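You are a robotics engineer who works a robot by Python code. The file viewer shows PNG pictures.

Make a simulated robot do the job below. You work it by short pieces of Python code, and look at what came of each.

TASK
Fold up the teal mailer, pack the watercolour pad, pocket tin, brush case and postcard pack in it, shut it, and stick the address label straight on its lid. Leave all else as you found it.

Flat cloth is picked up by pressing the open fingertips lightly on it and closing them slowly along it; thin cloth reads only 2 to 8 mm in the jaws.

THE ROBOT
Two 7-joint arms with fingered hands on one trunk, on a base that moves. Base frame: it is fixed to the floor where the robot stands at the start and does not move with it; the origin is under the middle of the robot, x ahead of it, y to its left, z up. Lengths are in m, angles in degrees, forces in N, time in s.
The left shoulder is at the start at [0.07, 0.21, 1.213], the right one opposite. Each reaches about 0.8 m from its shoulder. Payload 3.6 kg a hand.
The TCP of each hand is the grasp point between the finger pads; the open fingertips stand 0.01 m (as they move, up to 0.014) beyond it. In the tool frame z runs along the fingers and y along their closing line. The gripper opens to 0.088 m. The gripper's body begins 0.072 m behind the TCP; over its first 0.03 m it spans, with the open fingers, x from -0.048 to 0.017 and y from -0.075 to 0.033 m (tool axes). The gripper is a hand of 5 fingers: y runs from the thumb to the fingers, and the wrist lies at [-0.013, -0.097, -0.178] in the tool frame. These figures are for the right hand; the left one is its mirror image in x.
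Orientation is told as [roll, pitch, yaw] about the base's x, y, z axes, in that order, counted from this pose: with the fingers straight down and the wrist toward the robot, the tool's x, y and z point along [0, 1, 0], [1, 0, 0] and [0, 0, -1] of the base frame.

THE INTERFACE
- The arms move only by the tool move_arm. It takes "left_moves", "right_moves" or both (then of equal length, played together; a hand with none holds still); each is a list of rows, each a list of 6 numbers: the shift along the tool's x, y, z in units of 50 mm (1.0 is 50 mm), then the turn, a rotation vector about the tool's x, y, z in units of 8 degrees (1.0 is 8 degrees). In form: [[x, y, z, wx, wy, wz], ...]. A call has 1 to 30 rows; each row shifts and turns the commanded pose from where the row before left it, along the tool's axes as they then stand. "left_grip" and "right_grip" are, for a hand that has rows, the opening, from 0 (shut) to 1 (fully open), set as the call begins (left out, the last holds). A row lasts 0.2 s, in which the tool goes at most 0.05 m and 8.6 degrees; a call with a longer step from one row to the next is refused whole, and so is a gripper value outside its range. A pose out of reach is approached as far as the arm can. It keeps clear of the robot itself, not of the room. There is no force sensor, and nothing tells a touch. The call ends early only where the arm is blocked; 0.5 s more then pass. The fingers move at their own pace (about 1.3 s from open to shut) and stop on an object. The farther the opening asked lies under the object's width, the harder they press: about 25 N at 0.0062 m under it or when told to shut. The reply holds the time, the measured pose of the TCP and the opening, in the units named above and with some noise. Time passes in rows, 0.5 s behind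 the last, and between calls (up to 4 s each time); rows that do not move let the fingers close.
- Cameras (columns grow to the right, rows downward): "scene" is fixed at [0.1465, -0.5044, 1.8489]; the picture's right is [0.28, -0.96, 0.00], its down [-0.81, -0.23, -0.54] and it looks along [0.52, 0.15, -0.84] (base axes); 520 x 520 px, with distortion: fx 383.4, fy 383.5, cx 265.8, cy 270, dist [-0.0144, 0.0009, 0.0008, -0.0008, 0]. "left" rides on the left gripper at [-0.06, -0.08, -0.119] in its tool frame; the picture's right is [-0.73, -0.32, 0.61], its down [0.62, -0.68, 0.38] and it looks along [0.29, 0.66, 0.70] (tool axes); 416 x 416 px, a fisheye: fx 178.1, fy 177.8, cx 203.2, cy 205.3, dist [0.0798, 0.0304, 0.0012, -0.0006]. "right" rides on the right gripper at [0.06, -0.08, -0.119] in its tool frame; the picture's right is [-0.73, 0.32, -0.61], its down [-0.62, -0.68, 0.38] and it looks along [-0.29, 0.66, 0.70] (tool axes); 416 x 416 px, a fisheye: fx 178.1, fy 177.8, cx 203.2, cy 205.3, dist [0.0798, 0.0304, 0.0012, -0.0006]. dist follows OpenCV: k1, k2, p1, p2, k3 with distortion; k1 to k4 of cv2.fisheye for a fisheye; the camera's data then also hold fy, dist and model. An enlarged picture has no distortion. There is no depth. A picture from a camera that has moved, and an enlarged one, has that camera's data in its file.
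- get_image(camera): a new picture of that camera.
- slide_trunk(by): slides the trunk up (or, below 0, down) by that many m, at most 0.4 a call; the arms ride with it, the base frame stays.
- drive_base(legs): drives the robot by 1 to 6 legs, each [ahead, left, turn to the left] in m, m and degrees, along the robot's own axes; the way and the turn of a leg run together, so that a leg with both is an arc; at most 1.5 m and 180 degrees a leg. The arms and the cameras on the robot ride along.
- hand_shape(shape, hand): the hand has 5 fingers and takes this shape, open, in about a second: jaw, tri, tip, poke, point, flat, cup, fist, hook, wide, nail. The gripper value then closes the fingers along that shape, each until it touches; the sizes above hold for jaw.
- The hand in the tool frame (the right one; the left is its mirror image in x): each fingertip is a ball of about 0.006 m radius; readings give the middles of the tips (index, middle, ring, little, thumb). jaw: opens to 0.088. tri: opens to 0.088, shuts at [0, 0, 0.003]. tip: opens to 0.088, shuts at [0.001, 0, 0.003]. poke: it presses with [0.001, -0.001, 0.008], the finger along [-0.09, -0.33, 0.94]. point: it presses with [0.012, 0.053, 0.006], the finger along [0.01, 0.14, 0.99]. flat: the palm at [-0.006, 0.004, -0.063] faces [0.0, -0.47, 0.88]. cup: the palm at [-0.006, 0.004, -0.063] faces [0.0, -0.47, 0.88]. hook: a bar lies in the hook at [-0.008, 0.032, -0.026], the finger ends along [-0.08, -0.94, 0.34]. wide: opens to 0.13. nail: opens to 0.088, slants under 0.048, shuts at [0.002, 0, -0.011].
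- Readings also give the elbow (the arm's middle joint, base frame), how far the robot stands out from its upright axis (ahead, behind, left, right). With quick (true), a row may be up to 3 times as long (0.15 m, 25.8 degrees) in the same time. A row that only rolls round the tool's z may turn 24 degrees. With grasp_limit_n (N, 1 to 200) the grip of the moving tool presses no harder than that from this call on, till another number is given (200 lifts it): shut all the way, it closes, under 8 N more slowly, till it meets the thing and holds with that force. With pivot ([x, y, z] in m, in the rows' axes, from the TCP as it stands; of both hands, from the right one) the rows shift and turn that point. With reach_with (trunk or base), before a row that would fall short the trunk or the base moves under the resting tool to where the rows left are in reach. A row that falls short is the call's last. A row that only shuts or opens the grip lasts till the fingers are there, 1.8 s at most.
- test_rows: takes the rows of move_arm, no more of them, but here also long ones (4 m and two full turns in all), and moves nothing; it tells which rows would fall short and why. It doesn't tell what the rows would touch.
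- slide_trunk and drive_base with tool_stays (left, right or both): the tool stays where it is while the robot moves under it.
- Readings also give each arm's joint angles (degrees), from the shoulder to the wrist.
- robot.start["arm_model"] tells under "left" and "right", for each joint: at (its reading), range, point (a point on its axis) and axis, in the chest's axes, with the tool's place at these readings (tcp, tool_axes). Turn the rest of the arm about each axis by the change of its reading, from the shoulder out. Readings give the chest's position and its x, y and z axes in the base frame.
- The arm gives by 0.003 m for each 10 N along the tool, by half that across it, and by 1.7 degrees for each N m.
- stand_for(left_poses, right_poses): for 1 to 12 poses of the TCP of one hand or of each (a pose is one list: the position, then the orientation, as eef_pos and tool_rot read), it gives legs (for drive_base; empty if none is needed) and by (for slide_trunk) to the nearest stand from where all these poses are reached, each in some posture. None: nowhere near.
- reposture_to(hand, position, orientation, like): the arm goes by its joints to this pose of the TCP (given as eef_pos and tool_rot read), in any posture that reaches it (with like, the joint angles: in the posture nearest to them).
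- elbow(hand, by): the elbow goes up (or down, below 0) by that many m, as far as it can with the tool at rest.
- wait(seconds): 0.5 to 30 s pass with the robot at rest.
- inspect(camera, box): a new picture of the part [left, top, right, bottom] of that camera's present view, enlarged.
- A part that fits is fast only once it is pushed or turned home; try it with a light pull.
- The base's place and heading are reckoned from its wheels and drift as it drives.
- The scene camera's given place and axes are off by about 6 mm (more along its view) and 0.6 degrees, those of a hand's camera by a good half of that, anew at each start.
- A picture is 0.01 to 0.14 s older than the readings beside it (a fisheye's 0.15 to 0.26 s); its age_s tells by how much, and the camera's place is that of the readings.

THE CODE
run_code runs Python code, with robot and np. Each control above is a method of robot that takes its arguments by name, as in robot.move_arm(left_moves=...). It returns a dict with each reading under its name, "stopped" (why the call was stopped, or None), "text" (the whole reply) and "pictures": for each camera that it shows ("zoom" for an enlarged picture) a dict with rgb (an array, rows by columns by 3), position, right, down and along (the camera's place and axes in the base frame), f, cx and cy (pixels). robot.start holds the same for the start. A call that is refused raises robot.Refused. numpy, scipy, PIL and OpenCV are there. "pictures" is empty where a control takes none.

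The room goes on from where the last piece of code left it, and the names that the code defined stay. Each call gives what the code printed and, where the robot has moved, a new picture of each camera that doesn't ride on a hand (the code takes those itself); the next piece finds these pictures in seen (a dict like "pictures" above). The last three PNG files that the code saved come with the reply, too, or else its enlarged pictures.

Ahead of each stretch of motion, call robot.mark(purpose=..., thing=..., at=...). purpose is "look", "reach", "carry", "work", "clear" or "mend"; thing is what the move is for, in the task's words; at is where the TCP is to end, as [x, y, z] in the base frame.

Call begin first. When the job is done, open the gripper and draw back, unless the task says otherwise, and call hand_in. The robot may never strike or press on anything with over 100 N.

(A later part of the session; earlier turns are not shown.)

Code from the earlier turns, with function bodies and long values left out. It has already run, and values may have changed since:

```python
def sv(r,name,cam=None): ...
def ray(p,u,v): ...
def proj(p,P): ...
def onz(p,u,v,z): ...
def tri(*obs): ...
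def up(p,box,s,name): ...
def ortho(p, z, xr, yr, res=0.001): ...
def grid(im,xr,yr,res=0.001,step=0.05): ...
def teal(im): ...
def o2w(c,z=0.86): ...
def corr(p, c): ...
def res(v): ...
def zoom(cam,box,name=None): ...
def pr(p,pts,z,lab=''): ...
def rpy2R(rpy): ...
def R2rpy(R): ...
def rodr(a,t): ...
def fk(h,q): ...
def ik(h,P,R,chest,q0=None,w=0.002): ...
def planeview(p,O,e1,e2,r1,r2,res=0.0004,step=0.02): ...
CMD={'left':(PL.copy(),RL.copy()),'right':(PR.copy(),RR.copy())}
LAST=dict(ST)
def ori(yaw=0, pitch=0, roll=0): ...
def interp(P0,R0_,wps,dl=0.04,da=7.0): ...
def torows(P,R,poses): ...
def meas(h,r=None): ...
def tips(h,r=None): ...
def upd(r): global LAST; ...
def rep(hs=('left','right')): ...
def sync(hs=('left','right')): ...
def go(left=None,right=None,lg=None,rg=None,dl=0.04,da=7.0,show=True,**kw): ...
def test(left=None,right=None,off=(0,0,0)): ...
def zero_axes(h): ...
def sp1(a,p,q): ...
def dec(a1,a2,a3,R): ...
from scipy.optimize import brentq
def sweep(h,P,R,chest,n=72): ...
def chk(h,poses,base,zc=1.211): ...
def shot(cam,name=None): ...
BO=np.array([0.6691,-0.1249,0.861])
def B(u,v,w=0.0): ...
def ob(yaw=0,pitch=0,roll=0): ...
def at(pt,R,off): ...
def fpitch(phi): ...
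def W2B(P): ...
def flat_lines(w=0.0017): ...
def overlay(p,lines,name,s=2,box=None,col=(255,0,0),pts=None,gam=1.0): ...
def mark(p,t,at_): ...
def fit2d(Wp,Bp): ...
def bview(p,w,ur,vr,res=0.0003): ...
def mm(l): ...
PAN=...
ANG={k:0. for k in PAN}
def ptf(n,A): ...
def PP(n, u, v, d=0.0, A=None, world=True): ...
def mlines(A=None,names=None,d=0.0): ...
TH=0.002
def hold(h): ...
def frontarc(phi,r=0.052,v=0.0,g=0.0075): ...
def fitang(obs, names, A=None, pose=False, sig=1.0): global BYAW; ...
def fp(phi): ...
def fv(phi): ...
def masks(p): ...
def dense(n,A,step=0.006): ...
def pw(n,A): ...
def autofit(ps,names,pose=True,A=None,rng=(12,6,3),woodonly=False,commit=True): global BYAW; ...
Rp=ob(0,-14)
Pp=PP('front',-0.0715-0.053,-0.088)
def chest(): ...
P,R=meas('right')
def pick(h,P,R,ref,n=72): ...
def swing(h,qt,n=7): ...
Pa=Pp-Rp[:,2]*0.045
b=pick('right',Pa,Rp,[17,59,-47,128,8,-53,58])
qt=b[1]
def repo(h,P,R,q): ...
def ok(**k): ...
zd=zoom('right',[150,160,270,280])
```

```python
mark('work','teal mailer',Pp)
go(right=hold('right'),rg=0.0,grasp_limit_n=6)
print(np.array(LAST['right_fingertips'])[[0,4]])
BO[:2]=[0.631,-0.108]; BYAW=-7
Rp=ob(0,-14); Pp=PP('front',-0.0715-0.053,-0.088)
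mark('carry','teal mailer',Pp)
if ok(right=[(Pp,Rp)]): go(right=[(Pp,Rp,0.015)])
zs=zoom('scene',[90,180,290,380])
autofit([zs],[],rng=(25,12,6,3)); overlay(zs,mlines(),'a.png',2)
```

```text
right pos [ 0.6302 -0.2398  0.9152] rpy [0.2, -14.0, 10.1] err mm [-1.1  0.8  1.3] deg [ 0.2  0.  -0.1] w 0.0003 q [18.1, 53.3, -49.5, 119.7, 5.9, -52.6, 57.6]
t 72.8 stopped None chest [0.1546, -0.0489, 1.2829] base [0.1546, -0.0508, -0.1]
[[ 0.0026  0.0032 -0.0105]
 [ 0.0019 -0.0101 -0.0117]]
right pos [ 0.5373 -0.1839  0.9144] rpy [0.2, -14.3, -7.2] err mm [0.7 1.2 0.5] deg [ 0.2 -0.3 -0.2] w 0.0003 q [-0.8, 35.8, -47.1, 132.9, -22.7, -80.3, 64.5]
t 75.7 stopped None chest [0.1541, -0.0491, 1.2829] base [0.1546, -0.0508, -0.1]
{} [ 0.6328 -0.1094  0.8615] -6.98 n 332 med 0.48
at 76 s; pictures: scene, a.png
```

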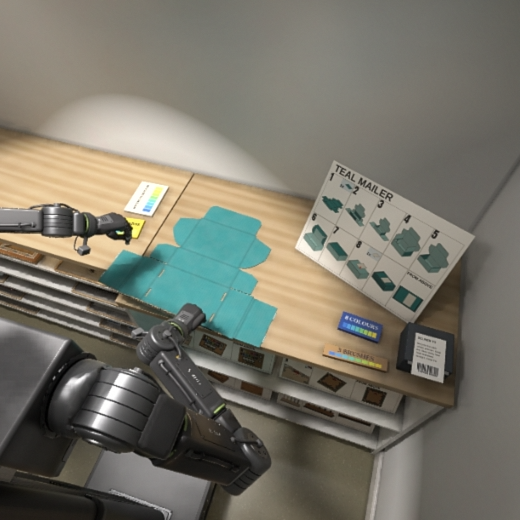

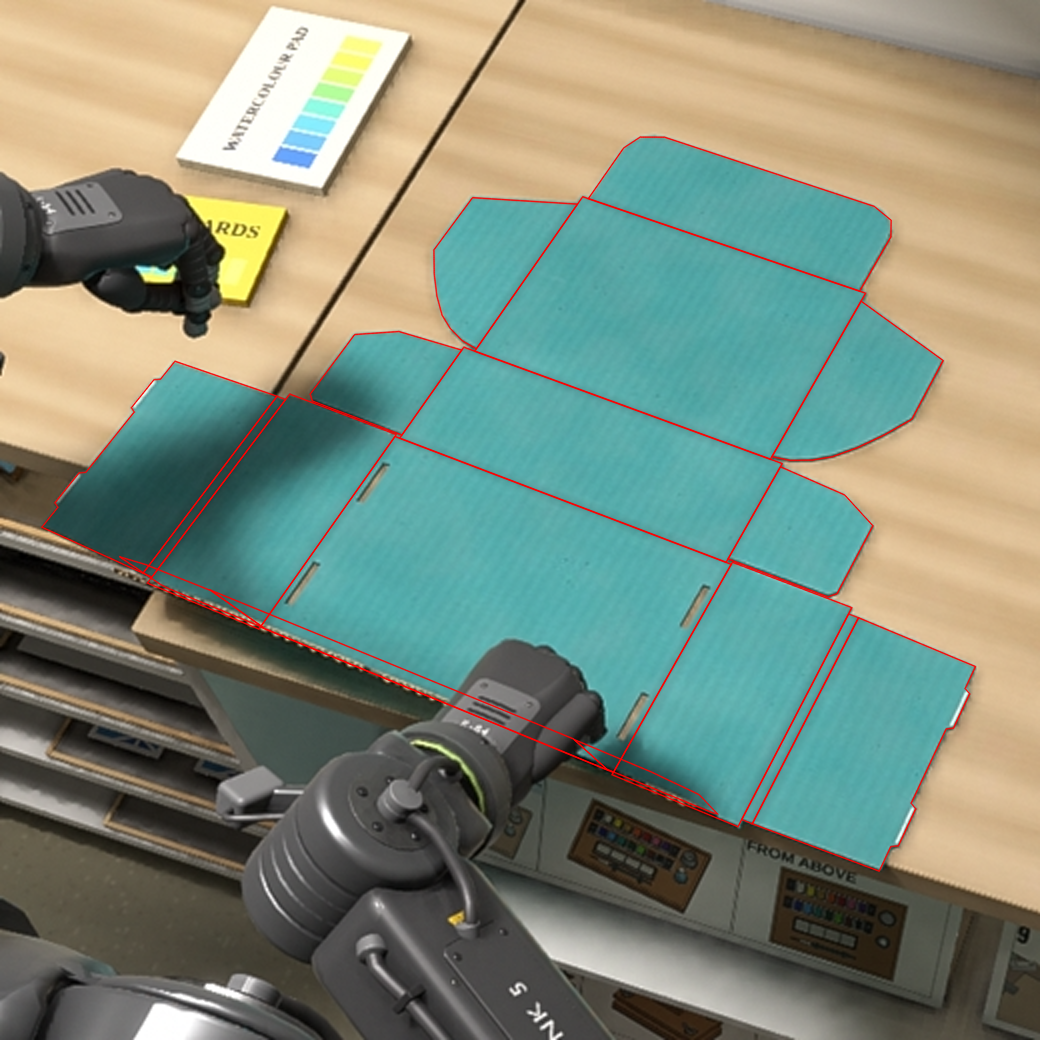

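```python
def finger_pts(mcp,tip,L=(0.030,0.017,0.013)):
    mcp=np.array(mcp);tip=np.array(tip); d=np.linalg.norm(tip-mcp)
    def end(a): 
        an=np.array([0,a,1.8*a]); return np.array([np.dot(L,np.cos(an)),np.dot(L,np.sin(an))])
    a=0 if d>=sum(L) else brentq(lambda a:np.linalg.norm(end(a))-max(d,0.024),0,1.75)
    e=end(a); th=np.arctan2(e[1],e[0]); e1=(tip-mcp)/d; e2=np.cross([1,0,0],e1); e2/=np.linalg.norm(e2)
    out=[mcp];p=mcp
    for l,an in zip(L,(0,a,1.8*a)):
        q=p+l*(np.cos(an-th)*e1+np.sin(an-th)*e2); out+= [(p+q)/2,q]; p=q
    out[-1]=tip
    return out
MCP=mm([(7,28,-52),(-8,29,-52),(-22,27,-54),(-35,24,-58)])
def hand_spheres(h,ft):
    ft=np.array(ft,float).copy()
    if h=='left': ft[:,0]*=-1
    S=[]
    for i,nm in enumerate(('idx','mid','ring','lit')):
        for j,p in enumerate(finger_pts(MCP[i],ft[i],np.array((0.030,0.017,0.013))*(0.85 if i==3 else 1))): S.append((p,0.0065 if j>1 else 0.008,nm+str(j)))
    b=mm([5,-20,-62]); t=ft[4]; d=min(np.linalg.norm(t-b),0.0689); e1=(t-b)/np.linalg.norm(t-b); e2=np.cross([1,0,0],e1); e2/=np.linalg.norm(e2)
    x=(0.05**2-0.019**2+d*d)/(2*d); ip=b+e1*x+e2*np.sqrt(max(0.05**2-x*x,0))
    for j,(p,r) in enumerate(((b+(ip-b)*0.15,0.015),(b+(ip-b)*0.6,0.009),(ip,0.008),((ip+t)/2,0.0068),(t,0.0065))): S.append((p,r,'th'+str(j)))
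    for s in (0.0,0.33,0.66,1.0):
        for x in (0.003,-0.016,-0.035): S.append((np.array([x*(0.75+0.25*s)-0.003*(1-s),-0.040+0.060*s,-0.100+0.040*s]),0.016-0.004*s,'palm'))
    ax=np.array([0,0.604,0.797]); W=mm([-13,-97,-178]); n1=np.array([1.,0,0]); n2=np.cross(ax,n1)
    for a in np.arange(0,6.28,0.785):
        S.append((W+ax*0.078+0.027*(np.cos(a)*n1+np.sin(a)*n2),0.010,'flange'))
    S.append((W+ax*0.05,0.04,'neck')); S.append((W,0.055,'wrist'))
    S.append((mm([63,-87,-126]),0.02,'cam')); S.append((mm([38,-80,-135]),0.01,'cam'))
    C=np.array([s[0] for s in S]); 
    if h=='left': C[:,0]*=-1
    return C,np.array([s[1] for s in S]),[s[2] for s in S]
from matplotlib.path import Path as MPath
def polyd(poly,q):
    a=poly;b=np.roll(poly,-1,0); ab=b-a
    t=np.clip(((q[:,None]-a)*ab).sum(2)/(ab*ab).sum(1),0,1); d=np.linalg.norm(q[:,None]-(a+t[...,None]*ab),axis=2).min(1)
    x,y=q[:,0:1],q[:,1:2]; cr=((a[:,1]>y)!=(b[:,1]>y))&(x<ab[:,0]*(y-a[:,1])/(ab[:,1]+1e-12)+a[:,0])
    return np.where(cr.sum(1)%2==1,0,d)
def edge_x(y): return np.where(y>0.078,0.645+0.033*(y-0.1),0.552+0.033*y)
def clear(h,P,R,ft=None,A=None,skip=(),n=4,other=None):
    C,r,nm=hand_spheres(h,ft if ft is not None else LAST[h+'_fingertips']); Wp=P+C@R.T; q=W2B(Wp)-[0,0,TH/2]; out=[]
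    keep=np.array([x not in skip for x in nm])
    for pn in PAN:
        Rn,t=ptf(pn,A or ANG); l=(q-t)@Rn; d=np.hypot(polyd(PAN[pn][3],l[:,:2]),l[:,2])-r-TH/2; d[~keep]=9; i=d.argmin(); out.append((d[i],pn,nm[i]))
    d=np.hypot(np.maximum(edge_x(Wp[:,1])-Wp[:,0],0),np.maximum(Wp[:,2]-BO[2],0))-r; i=d.argmin(); out.append((d[i],'table',nm[i]))
    if other is not None:
        oh='left' if h=='right' else 'right'; C2,r2,nm2=hand_spheres(oh,other[2] if len(other)>2 else LAST[oh+'_fingertips']); W2=other[0]+C2@other[1].T
        D=np.linalg.norm(Wp[:,None]-W2,axis=2)-r[:,None]-r2; i,j=np.unravel_index(D.argmin(),D.shape); out.append((D[i,j],'oth_'+nm2[j],nm[i]))
    out.sort(key=lambda x:x[0])
    return out[:n]
def cs(o): return ' '.join(f'{b}/{c}:{a*1000:.0f}' for a,b,c in o)
def hpts(h):
    P,R=meas(h); C,r,_=hand_spheres(h,LAST[h+'_fingertips']); return P+C@R.T
overlay(zs,[],'a.png',2,pts=np.r_[hpts('left'),hpts('right')])
OBS={'post':np.array([(0.842,0.239),(0.857,0.131),(0.781,0.121),(0.766,0.229)]),'pad':np.array([(1.022,0.225),(1.025,0.121),(0.878,0.116),(0.875,0.22)]),'board':np.array([(0.893,-0.377),(0.727,-0.76),(0.9,-0.84),(1.07,-0.455)]),'brush':np.array([(0.593,-0.537),(0.593,-0.705),(0.56,-0.705),(0.56,-0.537)]),'tin':np.array([(0.70,-0.567),(0.689,-0.68),(0.635,-0.673),(0.646,-0.56)])}
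def with_pose(c,yaw,fn):
    global BYAW
    o=BO.copy();y=BYAW; BO[:2]=c;BYAW=yaw
    try: return fn()
    finally: BO[:]=o;BYAW=y
def obs_clear():
    q=np.concatenate([pw(n,ANG) for n in PAN]); return {k:round(float(polyd(v,q[:,:2]).min()*1000)) for k,v in OBS.items()}
TURN=[((0.633,-0.109),-7),((0.612,-0.113),-14),((0.60,-0.115),-25),((0.60,-0.115),-40),((0.60,-0.115),-55),((0.607,-0.112),-70),((0.623,-0.105),-88)]
LP=[]
for c,y in TURN:
    LP.append(with_pose(c,y,lambda:(PP('front',-0.0715-0.05,0.05),ob(0,-14)))); print(y,with_pose(c,y,obs_clear))
chk('left',LP,(0.152,-0.05),1.283)
```

```text
Traceback (most recent call last):
  File "code45", line 33, in <module>
    from matplotlib.path import Path as MPath
ModuleNotFoundError: No module named 'matplotlib'
at 76 s; pictures: none, as the robot has not moved
```

```python
def polyd(poly,q):
    a=poly;b=np.roll(poly,-1,0); ab=b-a
    t=np.clip(((q[:,None]-a)*ab).sum(2)/(ab*ab).sum(1),0,1); d=np.linalg.norm(q[:,None]-(a+t[...,None]*ab),axis=2).min(1)
    x,y=q[:,0:1],q[:,1:2]; cr=((a[:,1]>y)!=(b[:,1]>y))&(x<ab[:,0]*(y-a[:,1])/(ab[:,1]+1e-12)+a[:,0])
    return np.where(cr.sum(1)%2==1,0,d)
def edge_x(y): return np.where(y>0.078,0.645+0.033*(y-0.1),0.552+0.033*y)
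def clear(h,P,R,ft=None,A=None,skip=(),n=4,other=None):
    C,r,nm=hand_spheres(h,ft if ft is not None else LAST[h+'_fingertips']); Wp=P+C@R.T; q=W2B(Wp)-[0,0,TH/2]; out=[]
    keep=np.array([x not in skip for x in nm])
    for pn in PAN:
        Rn,t=ptf(pn,A or ANG); l=(q-t)@Rn; d=np.hypot(polyd(PAN[pn][3],l[:,:2]),l[:,2])-r-TH/2; d[~keep]=9; i=d.argmin(); out.append((d[i],pn,nm[i]))
    d=np.hypot(np.maximum(edge_x(Wp[:,1])-Wp[:,0],0),np.maximum(Wp[:,2]-BO[2],0))-r; i=d.argmin(); out.append((d[i],'table',nm[i]))
    if other is not None:
        oh='left' if h=='right' else 'right'; C2,r2,nm2=hand_spheres(oh,other[2] if len(other)>2 else LAST[oh+'_fingertips']); W2=other[0]+C2@other[1].T
        D=np.linalg.norm(Wp[:,None]-W2,axis=2)-r[:,None]-r2; i,j=np.unravel_index(D.argmin(),D.shape); out.append((D[i,j],'oth_'+nm2[j],nm[i]))
    out.sort(key=lambda x:x[0])
    return out[:n]
def cs(o): return ' '.join(f'{b}/{c}:{a*1000:.0f}' for a,b,c in o)
def hpts(h):
    P,R=meas(h); C,r,_=hand_spheres(h,LAST[h+'_fingertips']); return P+C@R.T
zs2=zoom('scene',[20,180,240,400])
overlay(zs2,[],'a.png',2,pts=np.r_[hpts('left'),hpts('right')])
OBS={'post':np.array([(0.842,0.239),(0.857,0.131),(0.781,0.121),(0.766,0.229)]),'pad':np.array([(1.022,0.225),(1.025,0.121),(0.878,0.116),(0.875,0.22)]),'board':np.array([(0.893,-0.377),(0.727,-0.76),(0.9,-0.84),(1.07,-0.455)]),'brush':np.array([(0.593,-0.537),(0.593,-0.705),(0.56,-0.705),(0.56,-0.537)]),'tin':np.array([(0.70,-0.567),(0.689,-0.68),(0.635,-0.673),(0.646,-0.56)])}
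def with_pose(c,yaw,fn):
    global BYAW
    o=BO.copy();y=BYAW; BO[:2]=c;BYAW=yaw
    try: return fn()
    finally: BO[:]=o;BYAW=y
def obs_clear():
    q=np.concatenate([pw(n,ANG) for n in PAN]); return {k:round(float(polyd(v,q[:,:2]).min()*1000)) for k,v in OBS.items()}
TURN=[((0.633,-0.109),-7),((0.612,-0.113),-14),((0.60,-0.115),-25),((0.60,-0.115),-40),((0.60,-0.115),-55),((0.607,-0.112),-70),((0.623,-0.105),-88)]
LP=[]
for c,y in TURN:
    LP.append(with_pose(c,y,lambda:(PP('front',-0.0715-0.05,0.05),ob(0,-14)))); print(y,with_pose(c,y,obs_clear))
chk('left',LP,(0.152,-0.05),1.283)
print(test(left=[(LP[0][0]+[0,0,0.05],LP[0][1])]+LP)[:300])
```

```text
-7 {'post': 46, 'pad': 86, 'board': 76, 'brush': 159, 'tin': 176}
-14 {'post': 39, 'pad': 119, 'board': 83, 'brush': 149, 'tin': 175}
-25 {'post': 23, 'pad': 106, 'board': 36, 'brush': 152, 'tin': 201}
-40 {'post': 29, 'pad': 86, 'board': 39, 'brush': 161, 'tin': 157}
-55 {'post': 29, 'pad': 89, 'board': 32, 'brush': 118, 'tin': 117}
-70 {'post': 86, 'pad': 86, 'board': 62, 'brush': 82, 'tin': 90}
-88 {'post': 133, 'pad': 146, 'board': 95, 'brush': 76, 'tin': 102}
   [ 0.556 -0.049  0.911] [  0. -14.  -7.] mg 18 q [-14.  -5. -34. 120. -30. -63.  21.] elb [0.17 0.12 0.98] wr [ 0.42 -0.02  1.06]
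   [ 0.543 -0.044  0.911] [  0. -14. -14.] mg 20 q [-16.  -3. -32. 124. -22. -61.  13.] elb [0.16 0.13 0.98] wr [0.41 0.   1.06]
   [ 0.545 -0.034  0.911] [ -0. -14. -25.] mg 19 q [-17.  -4. -24. 125.  -5. -60.  -8.] elb [0.16 0.13 0.98] wr [0.43 0.04 1.06]
   [ 0.568 -0.023  0.911] [ -0. -14. -40.] mg 23 q [  1.  21. -33. 121.  18. -58.   1.] elb [0.25 0.25 0.99] wr [0.47 0.07 1.06]
   [ 0.593 -0.018  0.911] [ -0. -14. -55.] mg 31 q [ 19.  35. -46. 113.  42. -48.  -5.] elb [0.33 0.32 1.04] wr [0.52 0.1  1.06]
   [ 0.625 -0.016  0.911] [  0. -14. -70.] mg 45 q [ 44.  40. -70.  99.  75. -36. -27.] elb [0.4  0.34 1.11] wr [0.59 0.12 1.06]
   [ 0.67  -0.02   0.911] [  0. -14. -88.] mg 39 q [ 63.  32. -89.  75. 121. -42. -72.] elb [0.47 0.3  1.16] wr [0.68 0.12 1.06]
every row is in reach
left fingertips at the last pose, as now bent (base frame): [[0.666, -0.016, 0.909], [0.682, -0.022, 0.909], [0.695, -0.023, 0.911], [0.708, -0.021, 0.922], [0.674, -0.03, 0.919]]
at 76 s; pictures: scene, a.png
```

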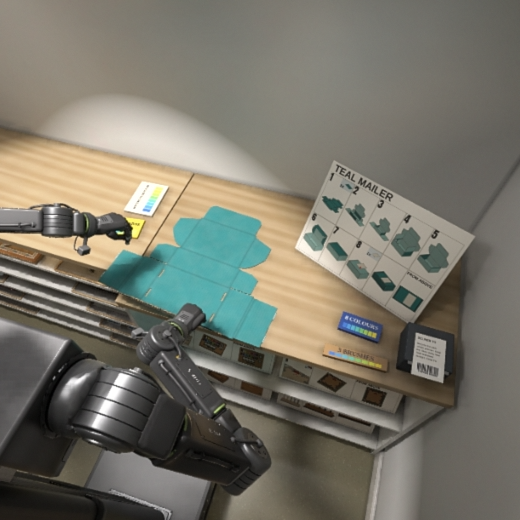

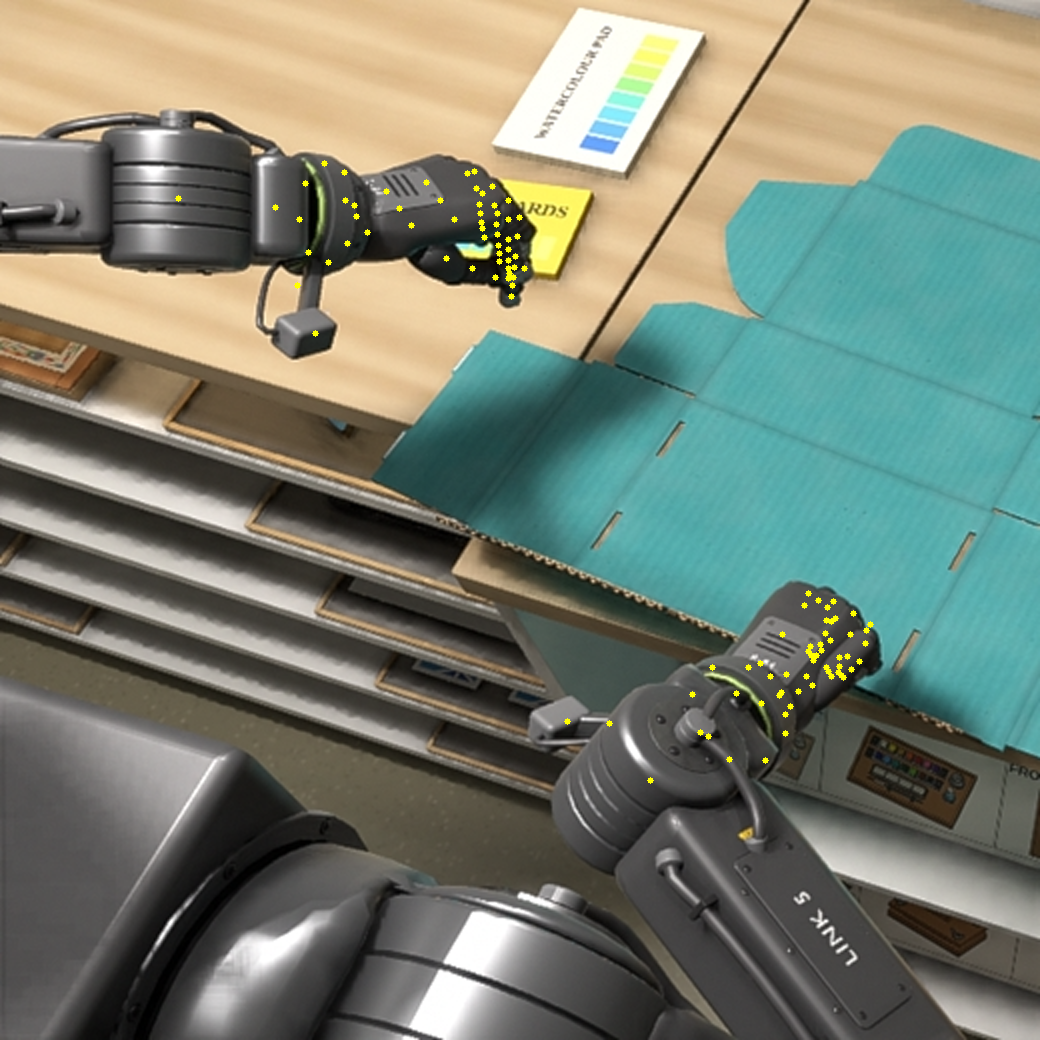

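```python
Pr,Rr=CMD['right']
mark('clear','teal mailer',[0.50,-0.38,0.99])
go(right=hold('right'),rg=0.4,show=False)
Pl,Rl=LP[0]
rw=[(Pr-Rr[:,2]*0.04,Rr,0.02),(np.array([0.54,-0.36,0.99]),ori(20,-30),0.035)]
lw=[(Pl-Rl[:,2]*0.07+[0.03,0.04,0],ob(-8,-14),0.025),(Pl-Rl[:,2]*0.05,Rl,0.025)]
mark('reach','teal mailer front wall',Pl)
if ok(left=lw,right=rw):
    go(left=lw,right=rw,lg=0.5)
    hl=shot('left'); autofit([hl],['front'],pose=False); overlay(hl,mlines(),'a.png',2)
    print(np.array(LAST['left_fingertips']))
```

```text
left pos [ 0.5454 -0.0467  0.9602] rpy [-0.2, -14.2, -7.3] err mm [1.3 1.  0.7] deg [-0.2 -0.2 -0.3] w 0.0442 q [105.1, -4.2, -142.9, 128.8, 26.5, -80.9, 151.1]
right pos [ 0.5395 -0.3597  0.9882] rpy [0.0, -30.0, 20.0] err mm [-0.5  0.3 -1.8] deg [ 0.  0. -0.] w 0.035 q [-56.2, 61.8, 22.6, 131.2, 11.6, -10.4, 43.9]
t 80.2 stopped None chest [0.1535, -0.0519, 1.2846] base [0.1546, -0.0508, -0.1]
{'front': 57.8} [ 0.6328 -0.1094  0.8615] -6.98 n 288 med 0.74
[[-0.005   0.0283  0.0023]
 [ 0.0086  0.0279  0.0025]
 [ 0.023   0.0286 -0.0002]
 [ 0.0358  0.0305 -0.0108]
 [ 0.0004 -0.029   0.0026]]
at 80 s; pictures: scene, a.png
```

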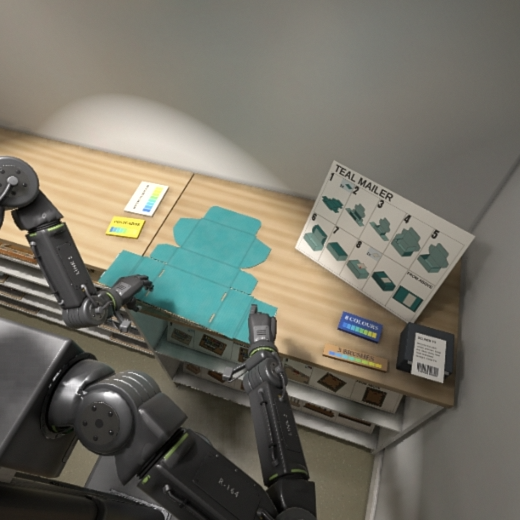

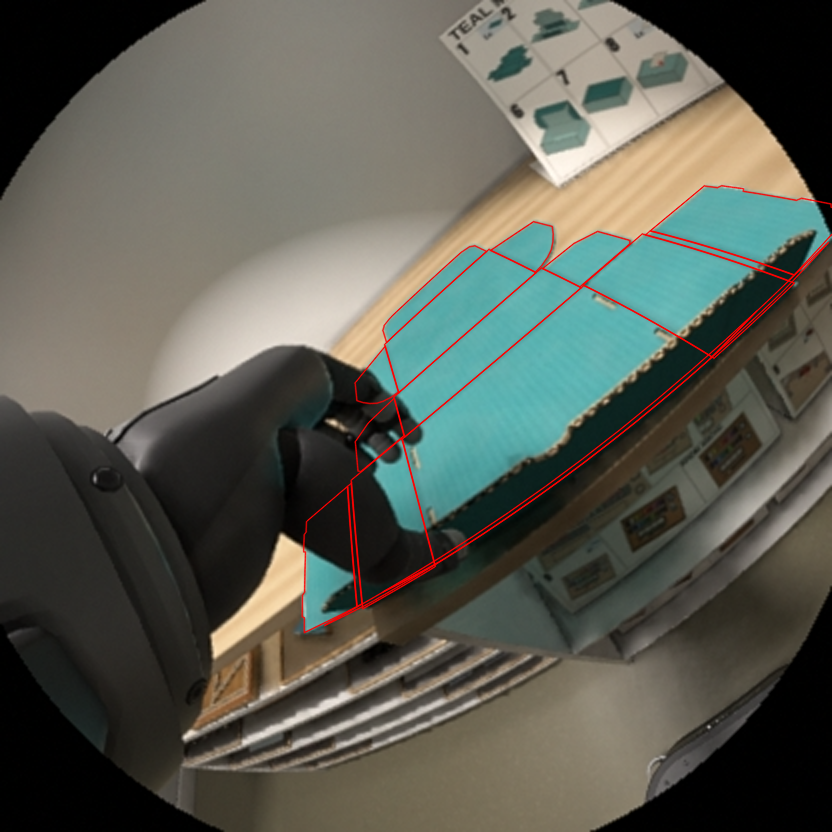

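```python
ANG['front']=76
def px(u,v,s=2): return ((u+0.5)/s-0.5,(v+0.5)/s-0.5)
ANG.update(fitang([(hl,px(533,460),'front',(-145,10)),(hl,px(570,430),'front',(-145,-10))],['front']))
def lp(c,y): return with_pose(c,y,lambda:(PP('front',-0.0715-0.05,0.05),ob(0,-(90-ANG['front']))))
LP=[lp(c,y) for c,y in TURN]
if ok(left=LP):
    mark('reach','teal mailer front wall',LP[0][0])
    go(left=[LP[0]+(0.018,)])
    go(left=hold('left'),lg=0.0,grasp_limit_n=15)
    print(np.array(LAST['left_fingertips']))
    mark('carry','teal mailer',LP[3][0])
    go(left=LP[1:4],da=4)
    BO[:2],BYAW=TURN[3]
    zs=zoom('scene',[90,170,320,400]); autofit([zs],[],rng=(30,15,6,3)); overlay(zs,mlines(),'a.png',2); print(obs_clear())
```

```text
{'front': np.float64(67.7)} [ 0.6328 -0.1094  0.8615] -6.98 res [-2.5  1.5 -3.   2.6]
TEST: left hand would fall short: row 1, 2, 3 (row 1: joint 3, 6 at its end (1 is at the shoulder); short by 0.038 m and 6.0 degrees; another posture of the arm reaches the last pose; with reach_with the robot looks for a place from which the rows are in reach)
left fingertips at the last pose, as now bent (base frame): [[0.667, -0.041, 0.917], [0.681, -0.04, 0.917], [0.695, -0.039, 0.92], [0.708, -0.03
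at 80 s; pictures: scene
```

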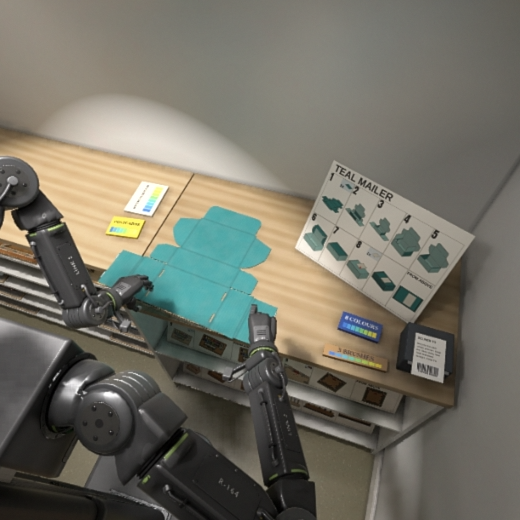

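```python
ANG['front']=70
A=dict(ANG); A['front']=77
def lp(c,y): return with_pose(c,y,lambda:(PP('front',-0.0715-0.05,0.05,A=A),ob(0,-13)))
LP=[lp(c,y) for c,y in TURN]
print(test(left=LP)[:300])
```

```text
every row is in reach
left fingertips at the last pose, as now bent (base frame): [[0.668, -0.049, 0.915], [0.682, -0.049, 0.915], [0.696, -0.048, 0.918], [0.709, -0.047, 0.929], [0.671, 0.006, 0.904]]
at 80 s; pictures: scene
```

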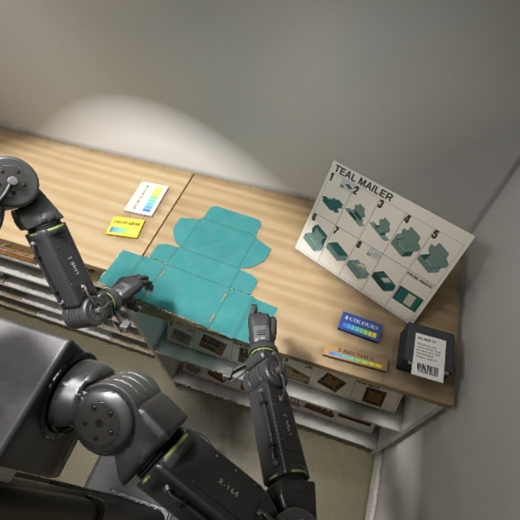

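```python
mark('reach','teal mailer front wall',LP[0][0])
go(left=[LP[0]+(0.018,)])
go(left=hold('left'),lg=0.0,grasp_limit_n=15)
print(np.array(LAST['left_fingertips']))
mark('carry','teal mailer',LP[3][0])
go(left=LP[1:4],da=4)
BO[:2],BYAW=TURN[3]
zs=zoom('scene',[90,170,320,400]); autofit([zs],[],rng=(30,15,6,3)); overlay(zs,mlines(),'a.png',2); print(obs_clear())
```

```text
left pos [ 0.5582 -0.049   0.9124] rpy [0.1, -13.1, -7.4] err mm [1.2 0.3 1.2] deg [ 0.1 -0.1 -0.4] w 0.0442 q [93.9, 0.8, -142.2, 120.5, 19.9, -80.6, 143.4]
t 81.3 stopped None chest [0.1547, -0.052, 1.2836] base [0.1546, -0.0508, -0.1]
left pos [ 0.5582 -0.0488  0.9124] rpy [0.1, -13.4, -7.5] err mm [1.2 0.5 1.2] deg [ 0.  -0.4 -0.5] w 0.0003 q [93.9, 0.8, -142.3, 120.5, 19.7, -80.7, 143.4]
t 83.9 stopped None chest [0.1546, -0.0522, 1.2837] base [0.1546, -0.0508, -0.1]
[[-0.0031  0.0008  0.0035]
 [ 0.0089  0.001   0.0025]
 [ 0.023   0.0005  0.0001]
 [ 0.0366  0.0003 -0.0095]
 [-0.0002 -0.0085  0.0019]]
left pos [ 0.5704 -0.0263  0.9116] rpy [0.1, -13.4, -40.1] err mm [ 1.6 -2.8  0.4] deg [-0.2 -0.4 -0.1] w 0.0003 q [94.9, 22.1, -145.1, 121.0, -11.3, -49.7, 122.1]
t 86.2 stopped None chest [0.1531, -0.0515, 1.2819] base [0.1546, -0.0508, -0.1]
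{} [ 0.6196 -0.1123  0.8615] -27.63 n 268 med 0.46
{'post': 11, 'pad': 79, 'board': 24, 'brush': 157, 'tin': 200}
at 86 s; pictures: scene, a.png
```

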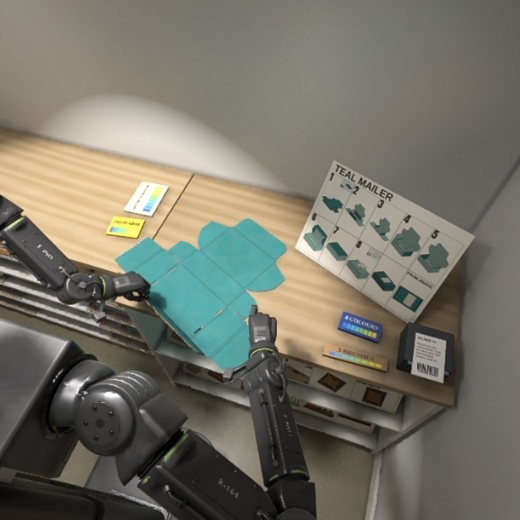

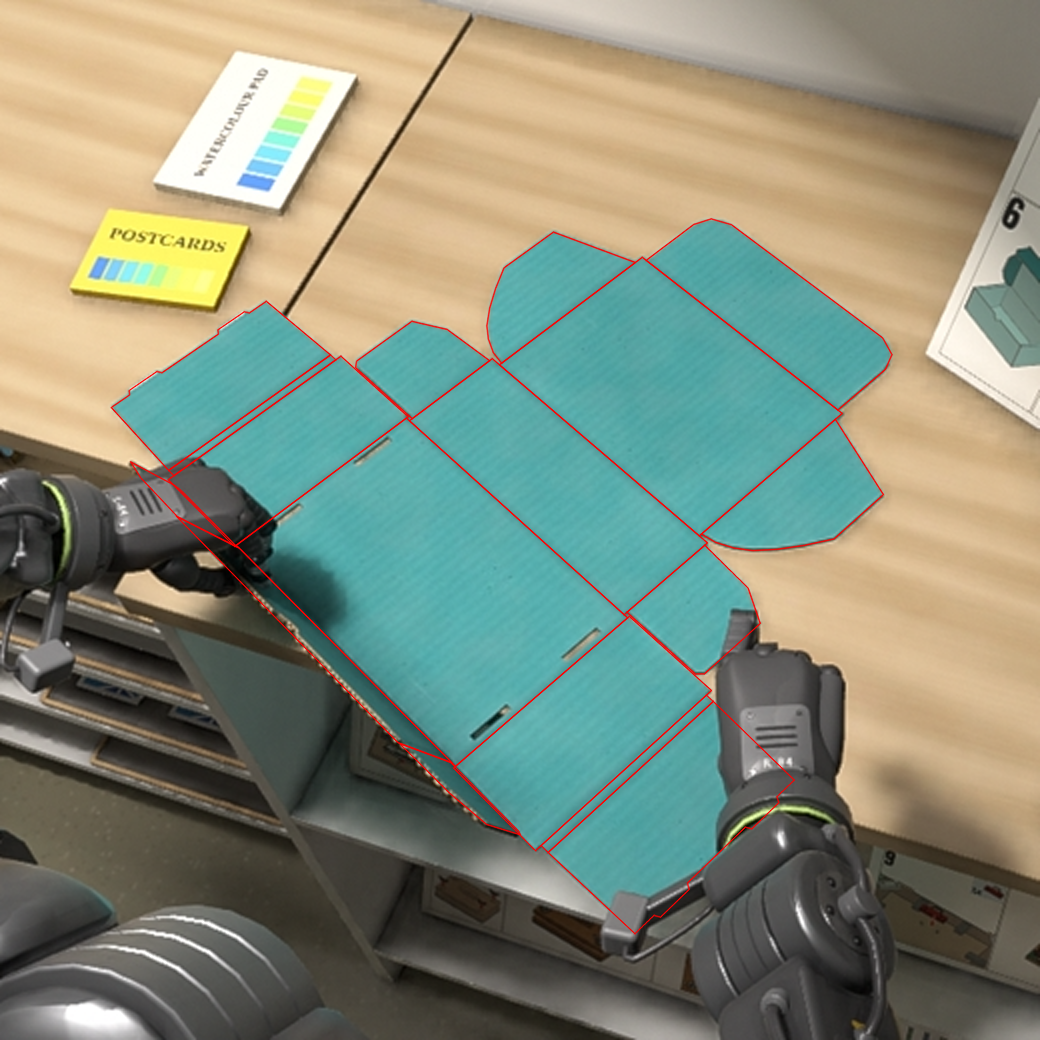

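```python
pb=W2B(CMD['left'][0]); print(pb)
def lp(c,y,lead=-12.5): return with_pose(c,y,lambda:(B(*pb),ob(lead,-13)))
T2=[((0.609,-0.114),-33),((0.602,-0.115),-42),((0.602,-0.115),-58)]
LP=[lp(c,y) for c,y in T2]
mark('carry','teal mailer',LP[-1][0])
if ok(left=LP):
    go(left=LP,da=4)
    BO[:2],BYAW=T2[-1]
    zs=zoom('scene',[90,170,320,400]); autofit([zs],[],rng=(30,15,6,3)); overlay(zs,mlines(),'a.png',2); print(obs_clear())
```

```text
[-0.0863  0.0551  0.0497]
left pos [ 0.605  -0.0143  0.9118] rpy [0.1, -13.2, -70.4] err mm [ 2.  -1.6  0.6] deg [-0.2 -0.2  0.1] w 0.0003 q [88.8, 35.5, -131.8, 104.4, -27.5, -3.5, 106.0]
t 88.8 stopped None chest [0.1535, -0.0513, 1.2818] base [0.1546, -0.0508, -0.1]
{} [ 0.5964 -0.1139  0.8615] -60.98 n 298 med 0.39
{'post': 49, 'pad': 88, 'board': 46, 'brush': 116, 'tin': 102}
at 89 s; pictures: scene, a.png
```

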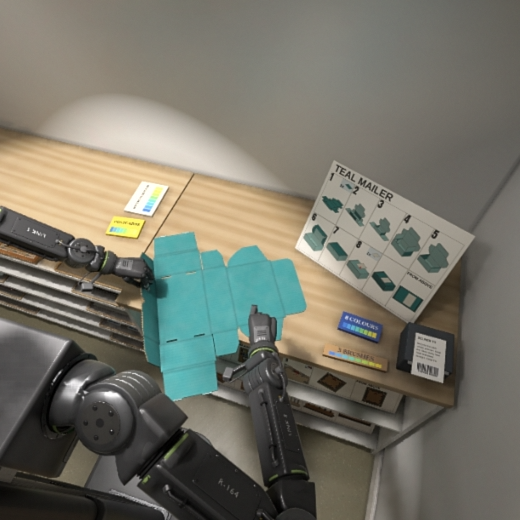

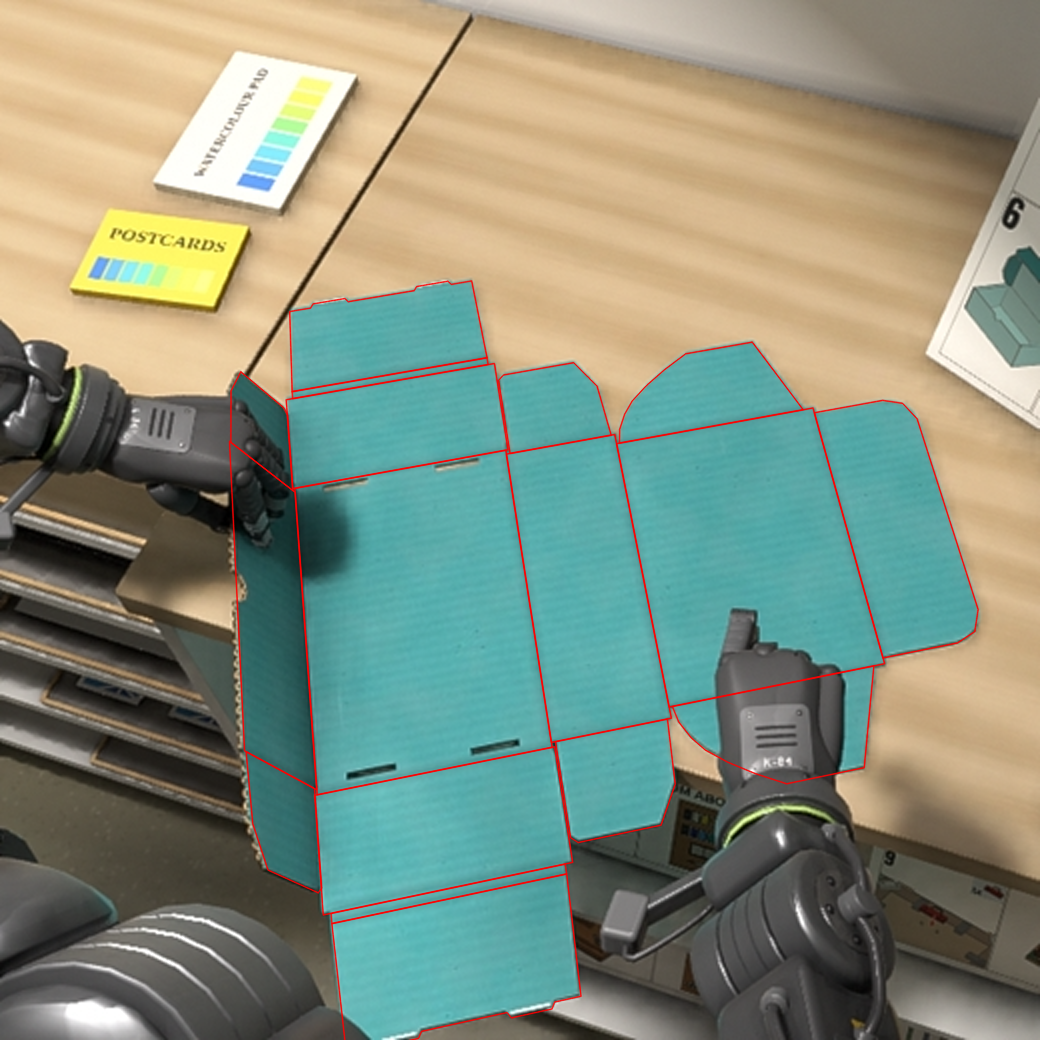

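```python
pb=W2B(CMD['left'][0]); print(pb)
T2=[((0.604,-0.112),-73),((0.619,-0.105),-89)]
LP=[lp(c,y,-9.5) for c,y in T2]
mark('carry','teal mailer',LP[-1][0])
if ok(left=LP):
    go(left=LP,da=4)
    BO[:2],BYAW=T2[-1]
    zs=zoom('scene',[90,190,330,430]); autofit([zs],[],rng=(30,15,6,3)); overlay(zs,mlines(),'a.png',2); print(obs_clear())
```

```text
[-0.0853  0.0548  0.0497]
left pos [ 0.6751 -0.0198  0.9122] rpy [-0.1, -13.3, -98.7] err mm [ 2.8 -1.1  1. ] deg [-0.3  0.1 -0.2] w 0.0003 q [77.3, 25.0, -112.0, 66.1, -28.4, 45.7, 85.0]
t 90.9 stopped None chest [0.154, -0.0517, 1.2837] base [0.1546, -0.0508, -0.1]
{} [ 0.6341 -0.1131  0.8615] -81.21 n 290 med 0.48
{'post': 117, 'pad': 123, 'board': 66, 'brush': 66, 'tin': 90}
at 91 s; pictures: scene, a.png
```

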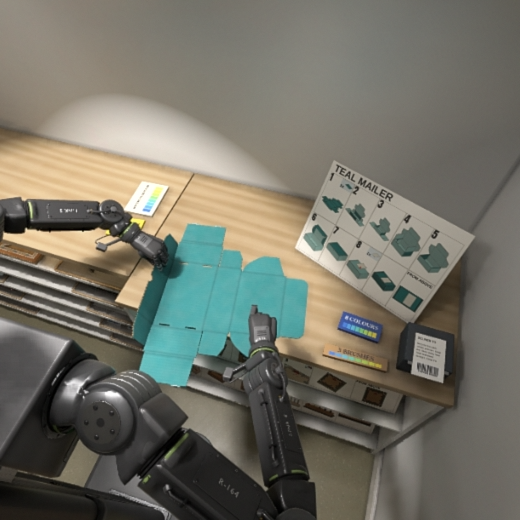

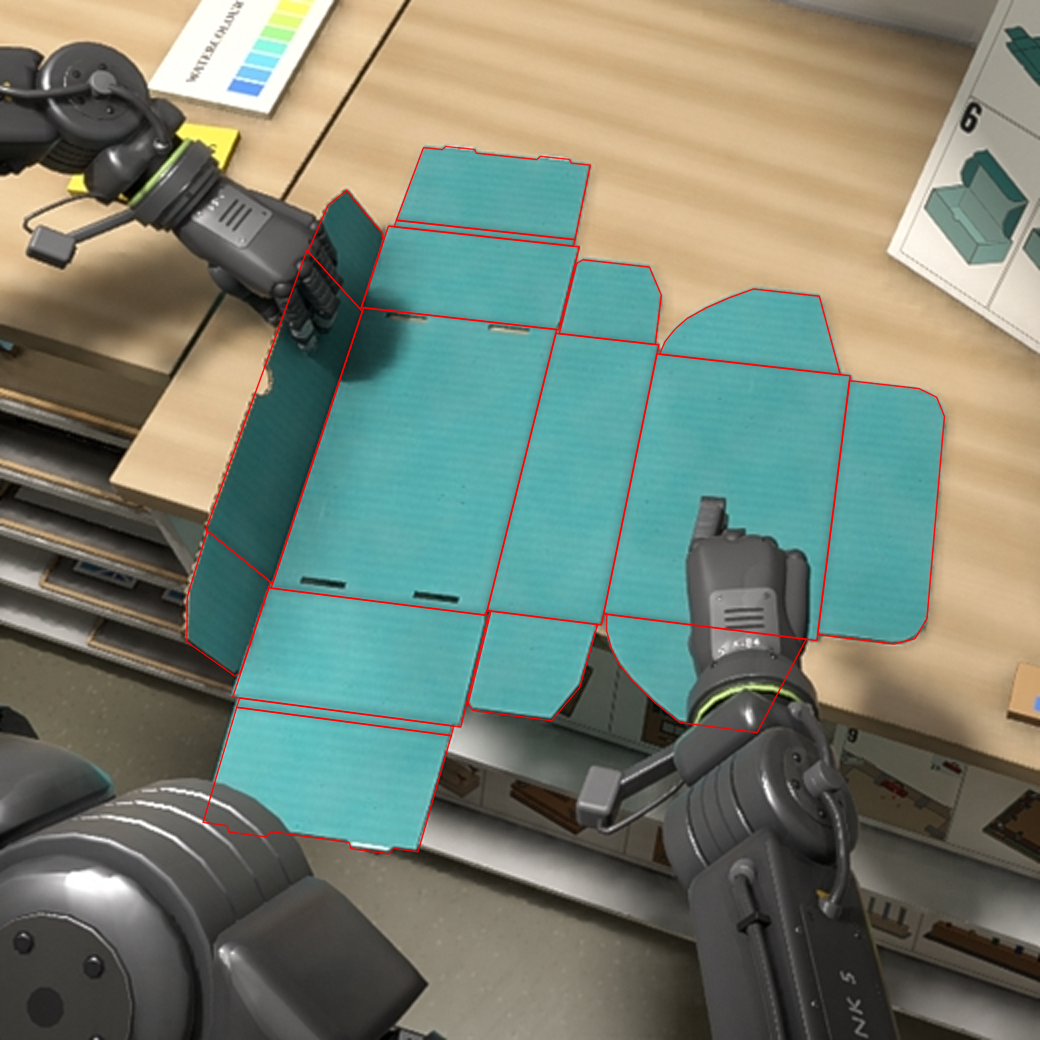

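```python
pb=W2B(CMD['left'][0]); print(pb)
T2=[((0.628,-0.11),-93)]
LP=[lp(c,y,-14) for c,y in T2]
mark('carry','teal mailer',LP[-1][0])
if ok(left=LP):
    go(left=LP,da=2.5,lg=0.0,grasp_limit_n=28)
    BO[:2],BYAW=T2[-1]
    zs=zoom('scene',[90,190,330,430]); autofit([zs],[],rng=(30,15,6,3)); overlay(zs,mlines(),'a.png',2); print(obs_clear(),B(0.1465,-0.11))
```

```text
[-0.0874  0.0522  0.0497]
left pos [ 0.6886 -0.0253  0.9148] rpy [0.1, -13.1, -107.1] err mm [3.9 0.1 3.6] deg [-0.1 -0.1 -0.1] w 0.0003 q [75.8, 18.0, -110.1, 52.7, -28.0, 58.6, 78.3]
t 92.4 stopped None chest [0.1541, -0.0519, 1.2837] base [0.1546, -0.0508, -0.1]
{} [ 0.6305 -0.11    0.8615] -90.73 n 278 med 0.44
{'post': 138, 'pad': 154, 'board': 94, 'brush': 74, 'tin': 96} [ 0.5187 -0.2551  0.8615]
at 92 s; pictures: scene, a.png
```

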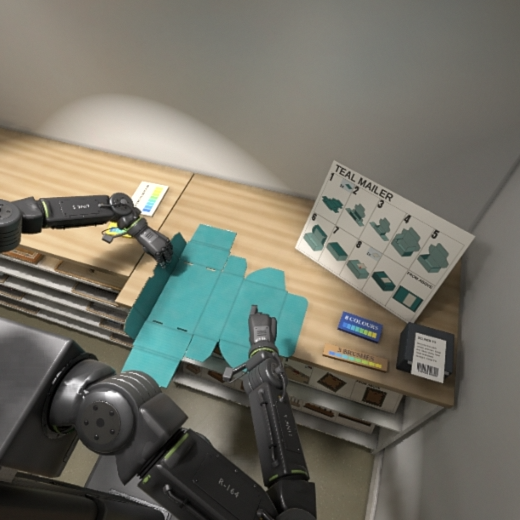

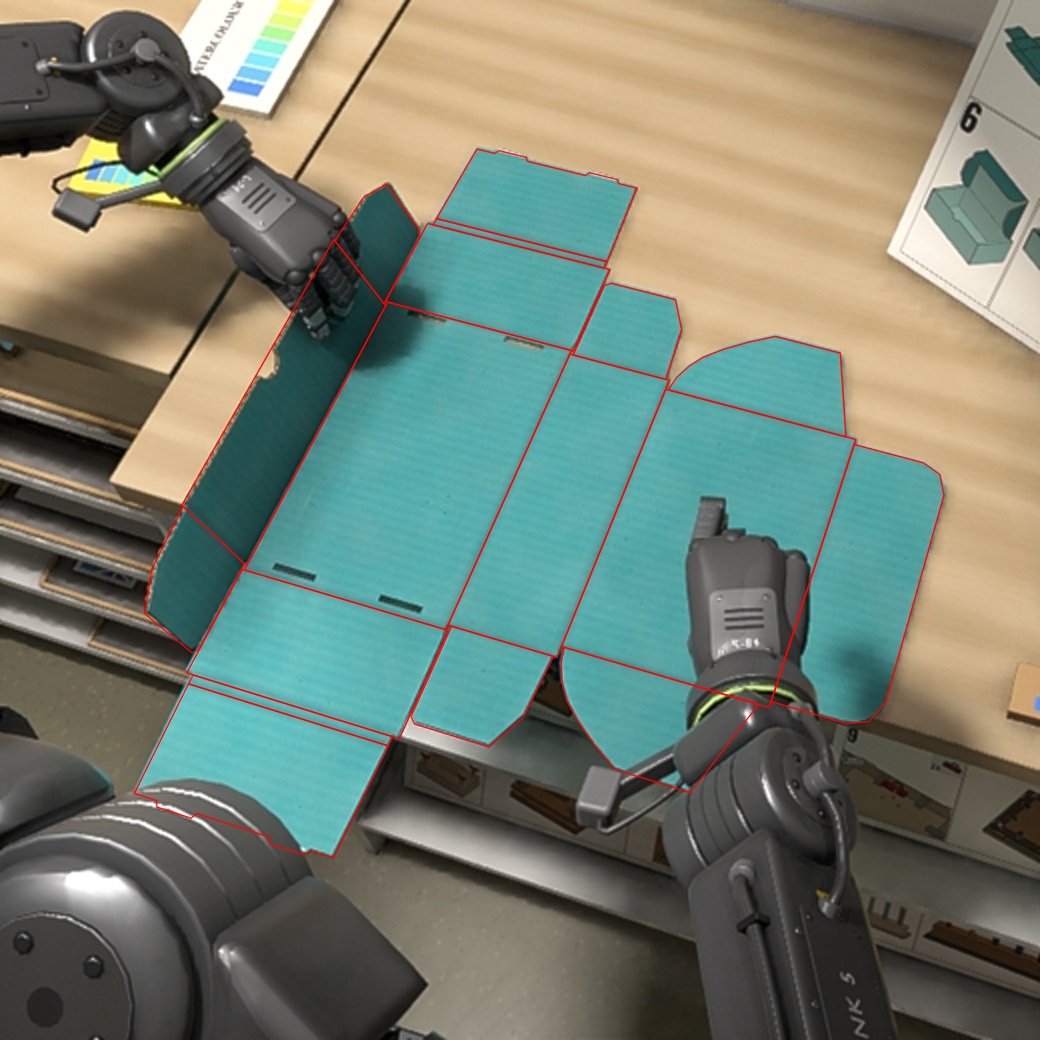

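```python
mark('reach','teal mailer back wall',B(0.14,-0.10,-0.015))
r=upd(robot.hand_shape(shape='point',hand='right')); FP=np.array(r['right_fingertips']); print(FP,r['right_width'])
FLC=np.array([[-0.005,0.004,0.003],[0.009,0.006,0.0035],[0.023,0.007,0.0005],[0.036,0.009,-0.010],[0,-0.009,0.003]])
for u,yaw,pit in ((-0.02,20,-15),(-0.02,20,-25),(-0.03,20,-15),(-0.02,0,-15),(-0.02,35,-15),(-0.03,10,-25)):
    R=ob(yaw,pit); z=(FLC@R.T)[:,2]; P=B(u,-0.06,0.0085-z.min())
    A=dict(ANG); A['back']=140; A['lid']=-10
    print(u,yaw,pit,np.round(z*1000,1),cs(clear('left',P,R,FLC,A,n=7)))
hs=zoom('scene',[200,270,320,390]); overlay(hs,[],'a.png',2,pts=hpts('right'))
hl=shot('left'); c=proj(hl,[meas('right')[0]])[0]; zc=zoom('left',[c[0]-40,c[1]-40,c[0]+40,c[1]+40]); overlay(zc,[],'b.png',2,pts=hpts('right'),gam=0.7)
```

```text
[[ 0.0122  0.0539 -0.001 ]
 [-0.0077 -0.0058 -0.0444]
 [-0.0211 -0.0092 -0.0489]
 [-0.0305 -0.0088 -0.052 ]
 [ 0.0156  0.03   -0.0232]] 0.0
-0.02 20 -15 [-1.9 -1.8  1.3 12.  -5.2] lid/idx0:-9 base/th4:-0 table/th4:2 tuck/wrist:3 back/idx1:13 front/palm:13 dustR/flange:15
-0.02 20 -25 [-1.  -0.6  2.5 12.9 -6.5] lid/idx0:-3 base/th4:0 front/palm:2 table/th4:2 feR/flange:14 back/idx1:21 dustR/palm:25
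-0.03 20 -15 [-1.9 -1.8  1.3 12.  -5.2] lid/idx0:-1 base/th4:-0 table/th4:2 tuck/wrist:10 front/palm:12 dustR/flange:21 back/idx1:23
-0.02 0 -15 [-1.9 -1.8  1.3 12.  -5.2] lid/mid0:-8 base/th4:-0 table/th4:2 tuck/wrist:6 back/ring2:11 front/palm:15 dustR/idx0:26
-0.02 35 -15 [-1.9 -1.8  1.3 12.  -5.2] lid/idx0:-9 base/th4:-0 tuck/wrist:2 table/th4:2 dustR/neck:3 front/flange:12 back/idx1:13
-0.03 10 -25 [-1.  -0.6  2.5 12.9 -6.5] base/th4:0 front/palm:1 table/th4:2 lid/idx0:5 feR/palm:26 dustR/idx0:29 back/ring2:30
at 94 s; pictures: scene, a.png, b.png
```

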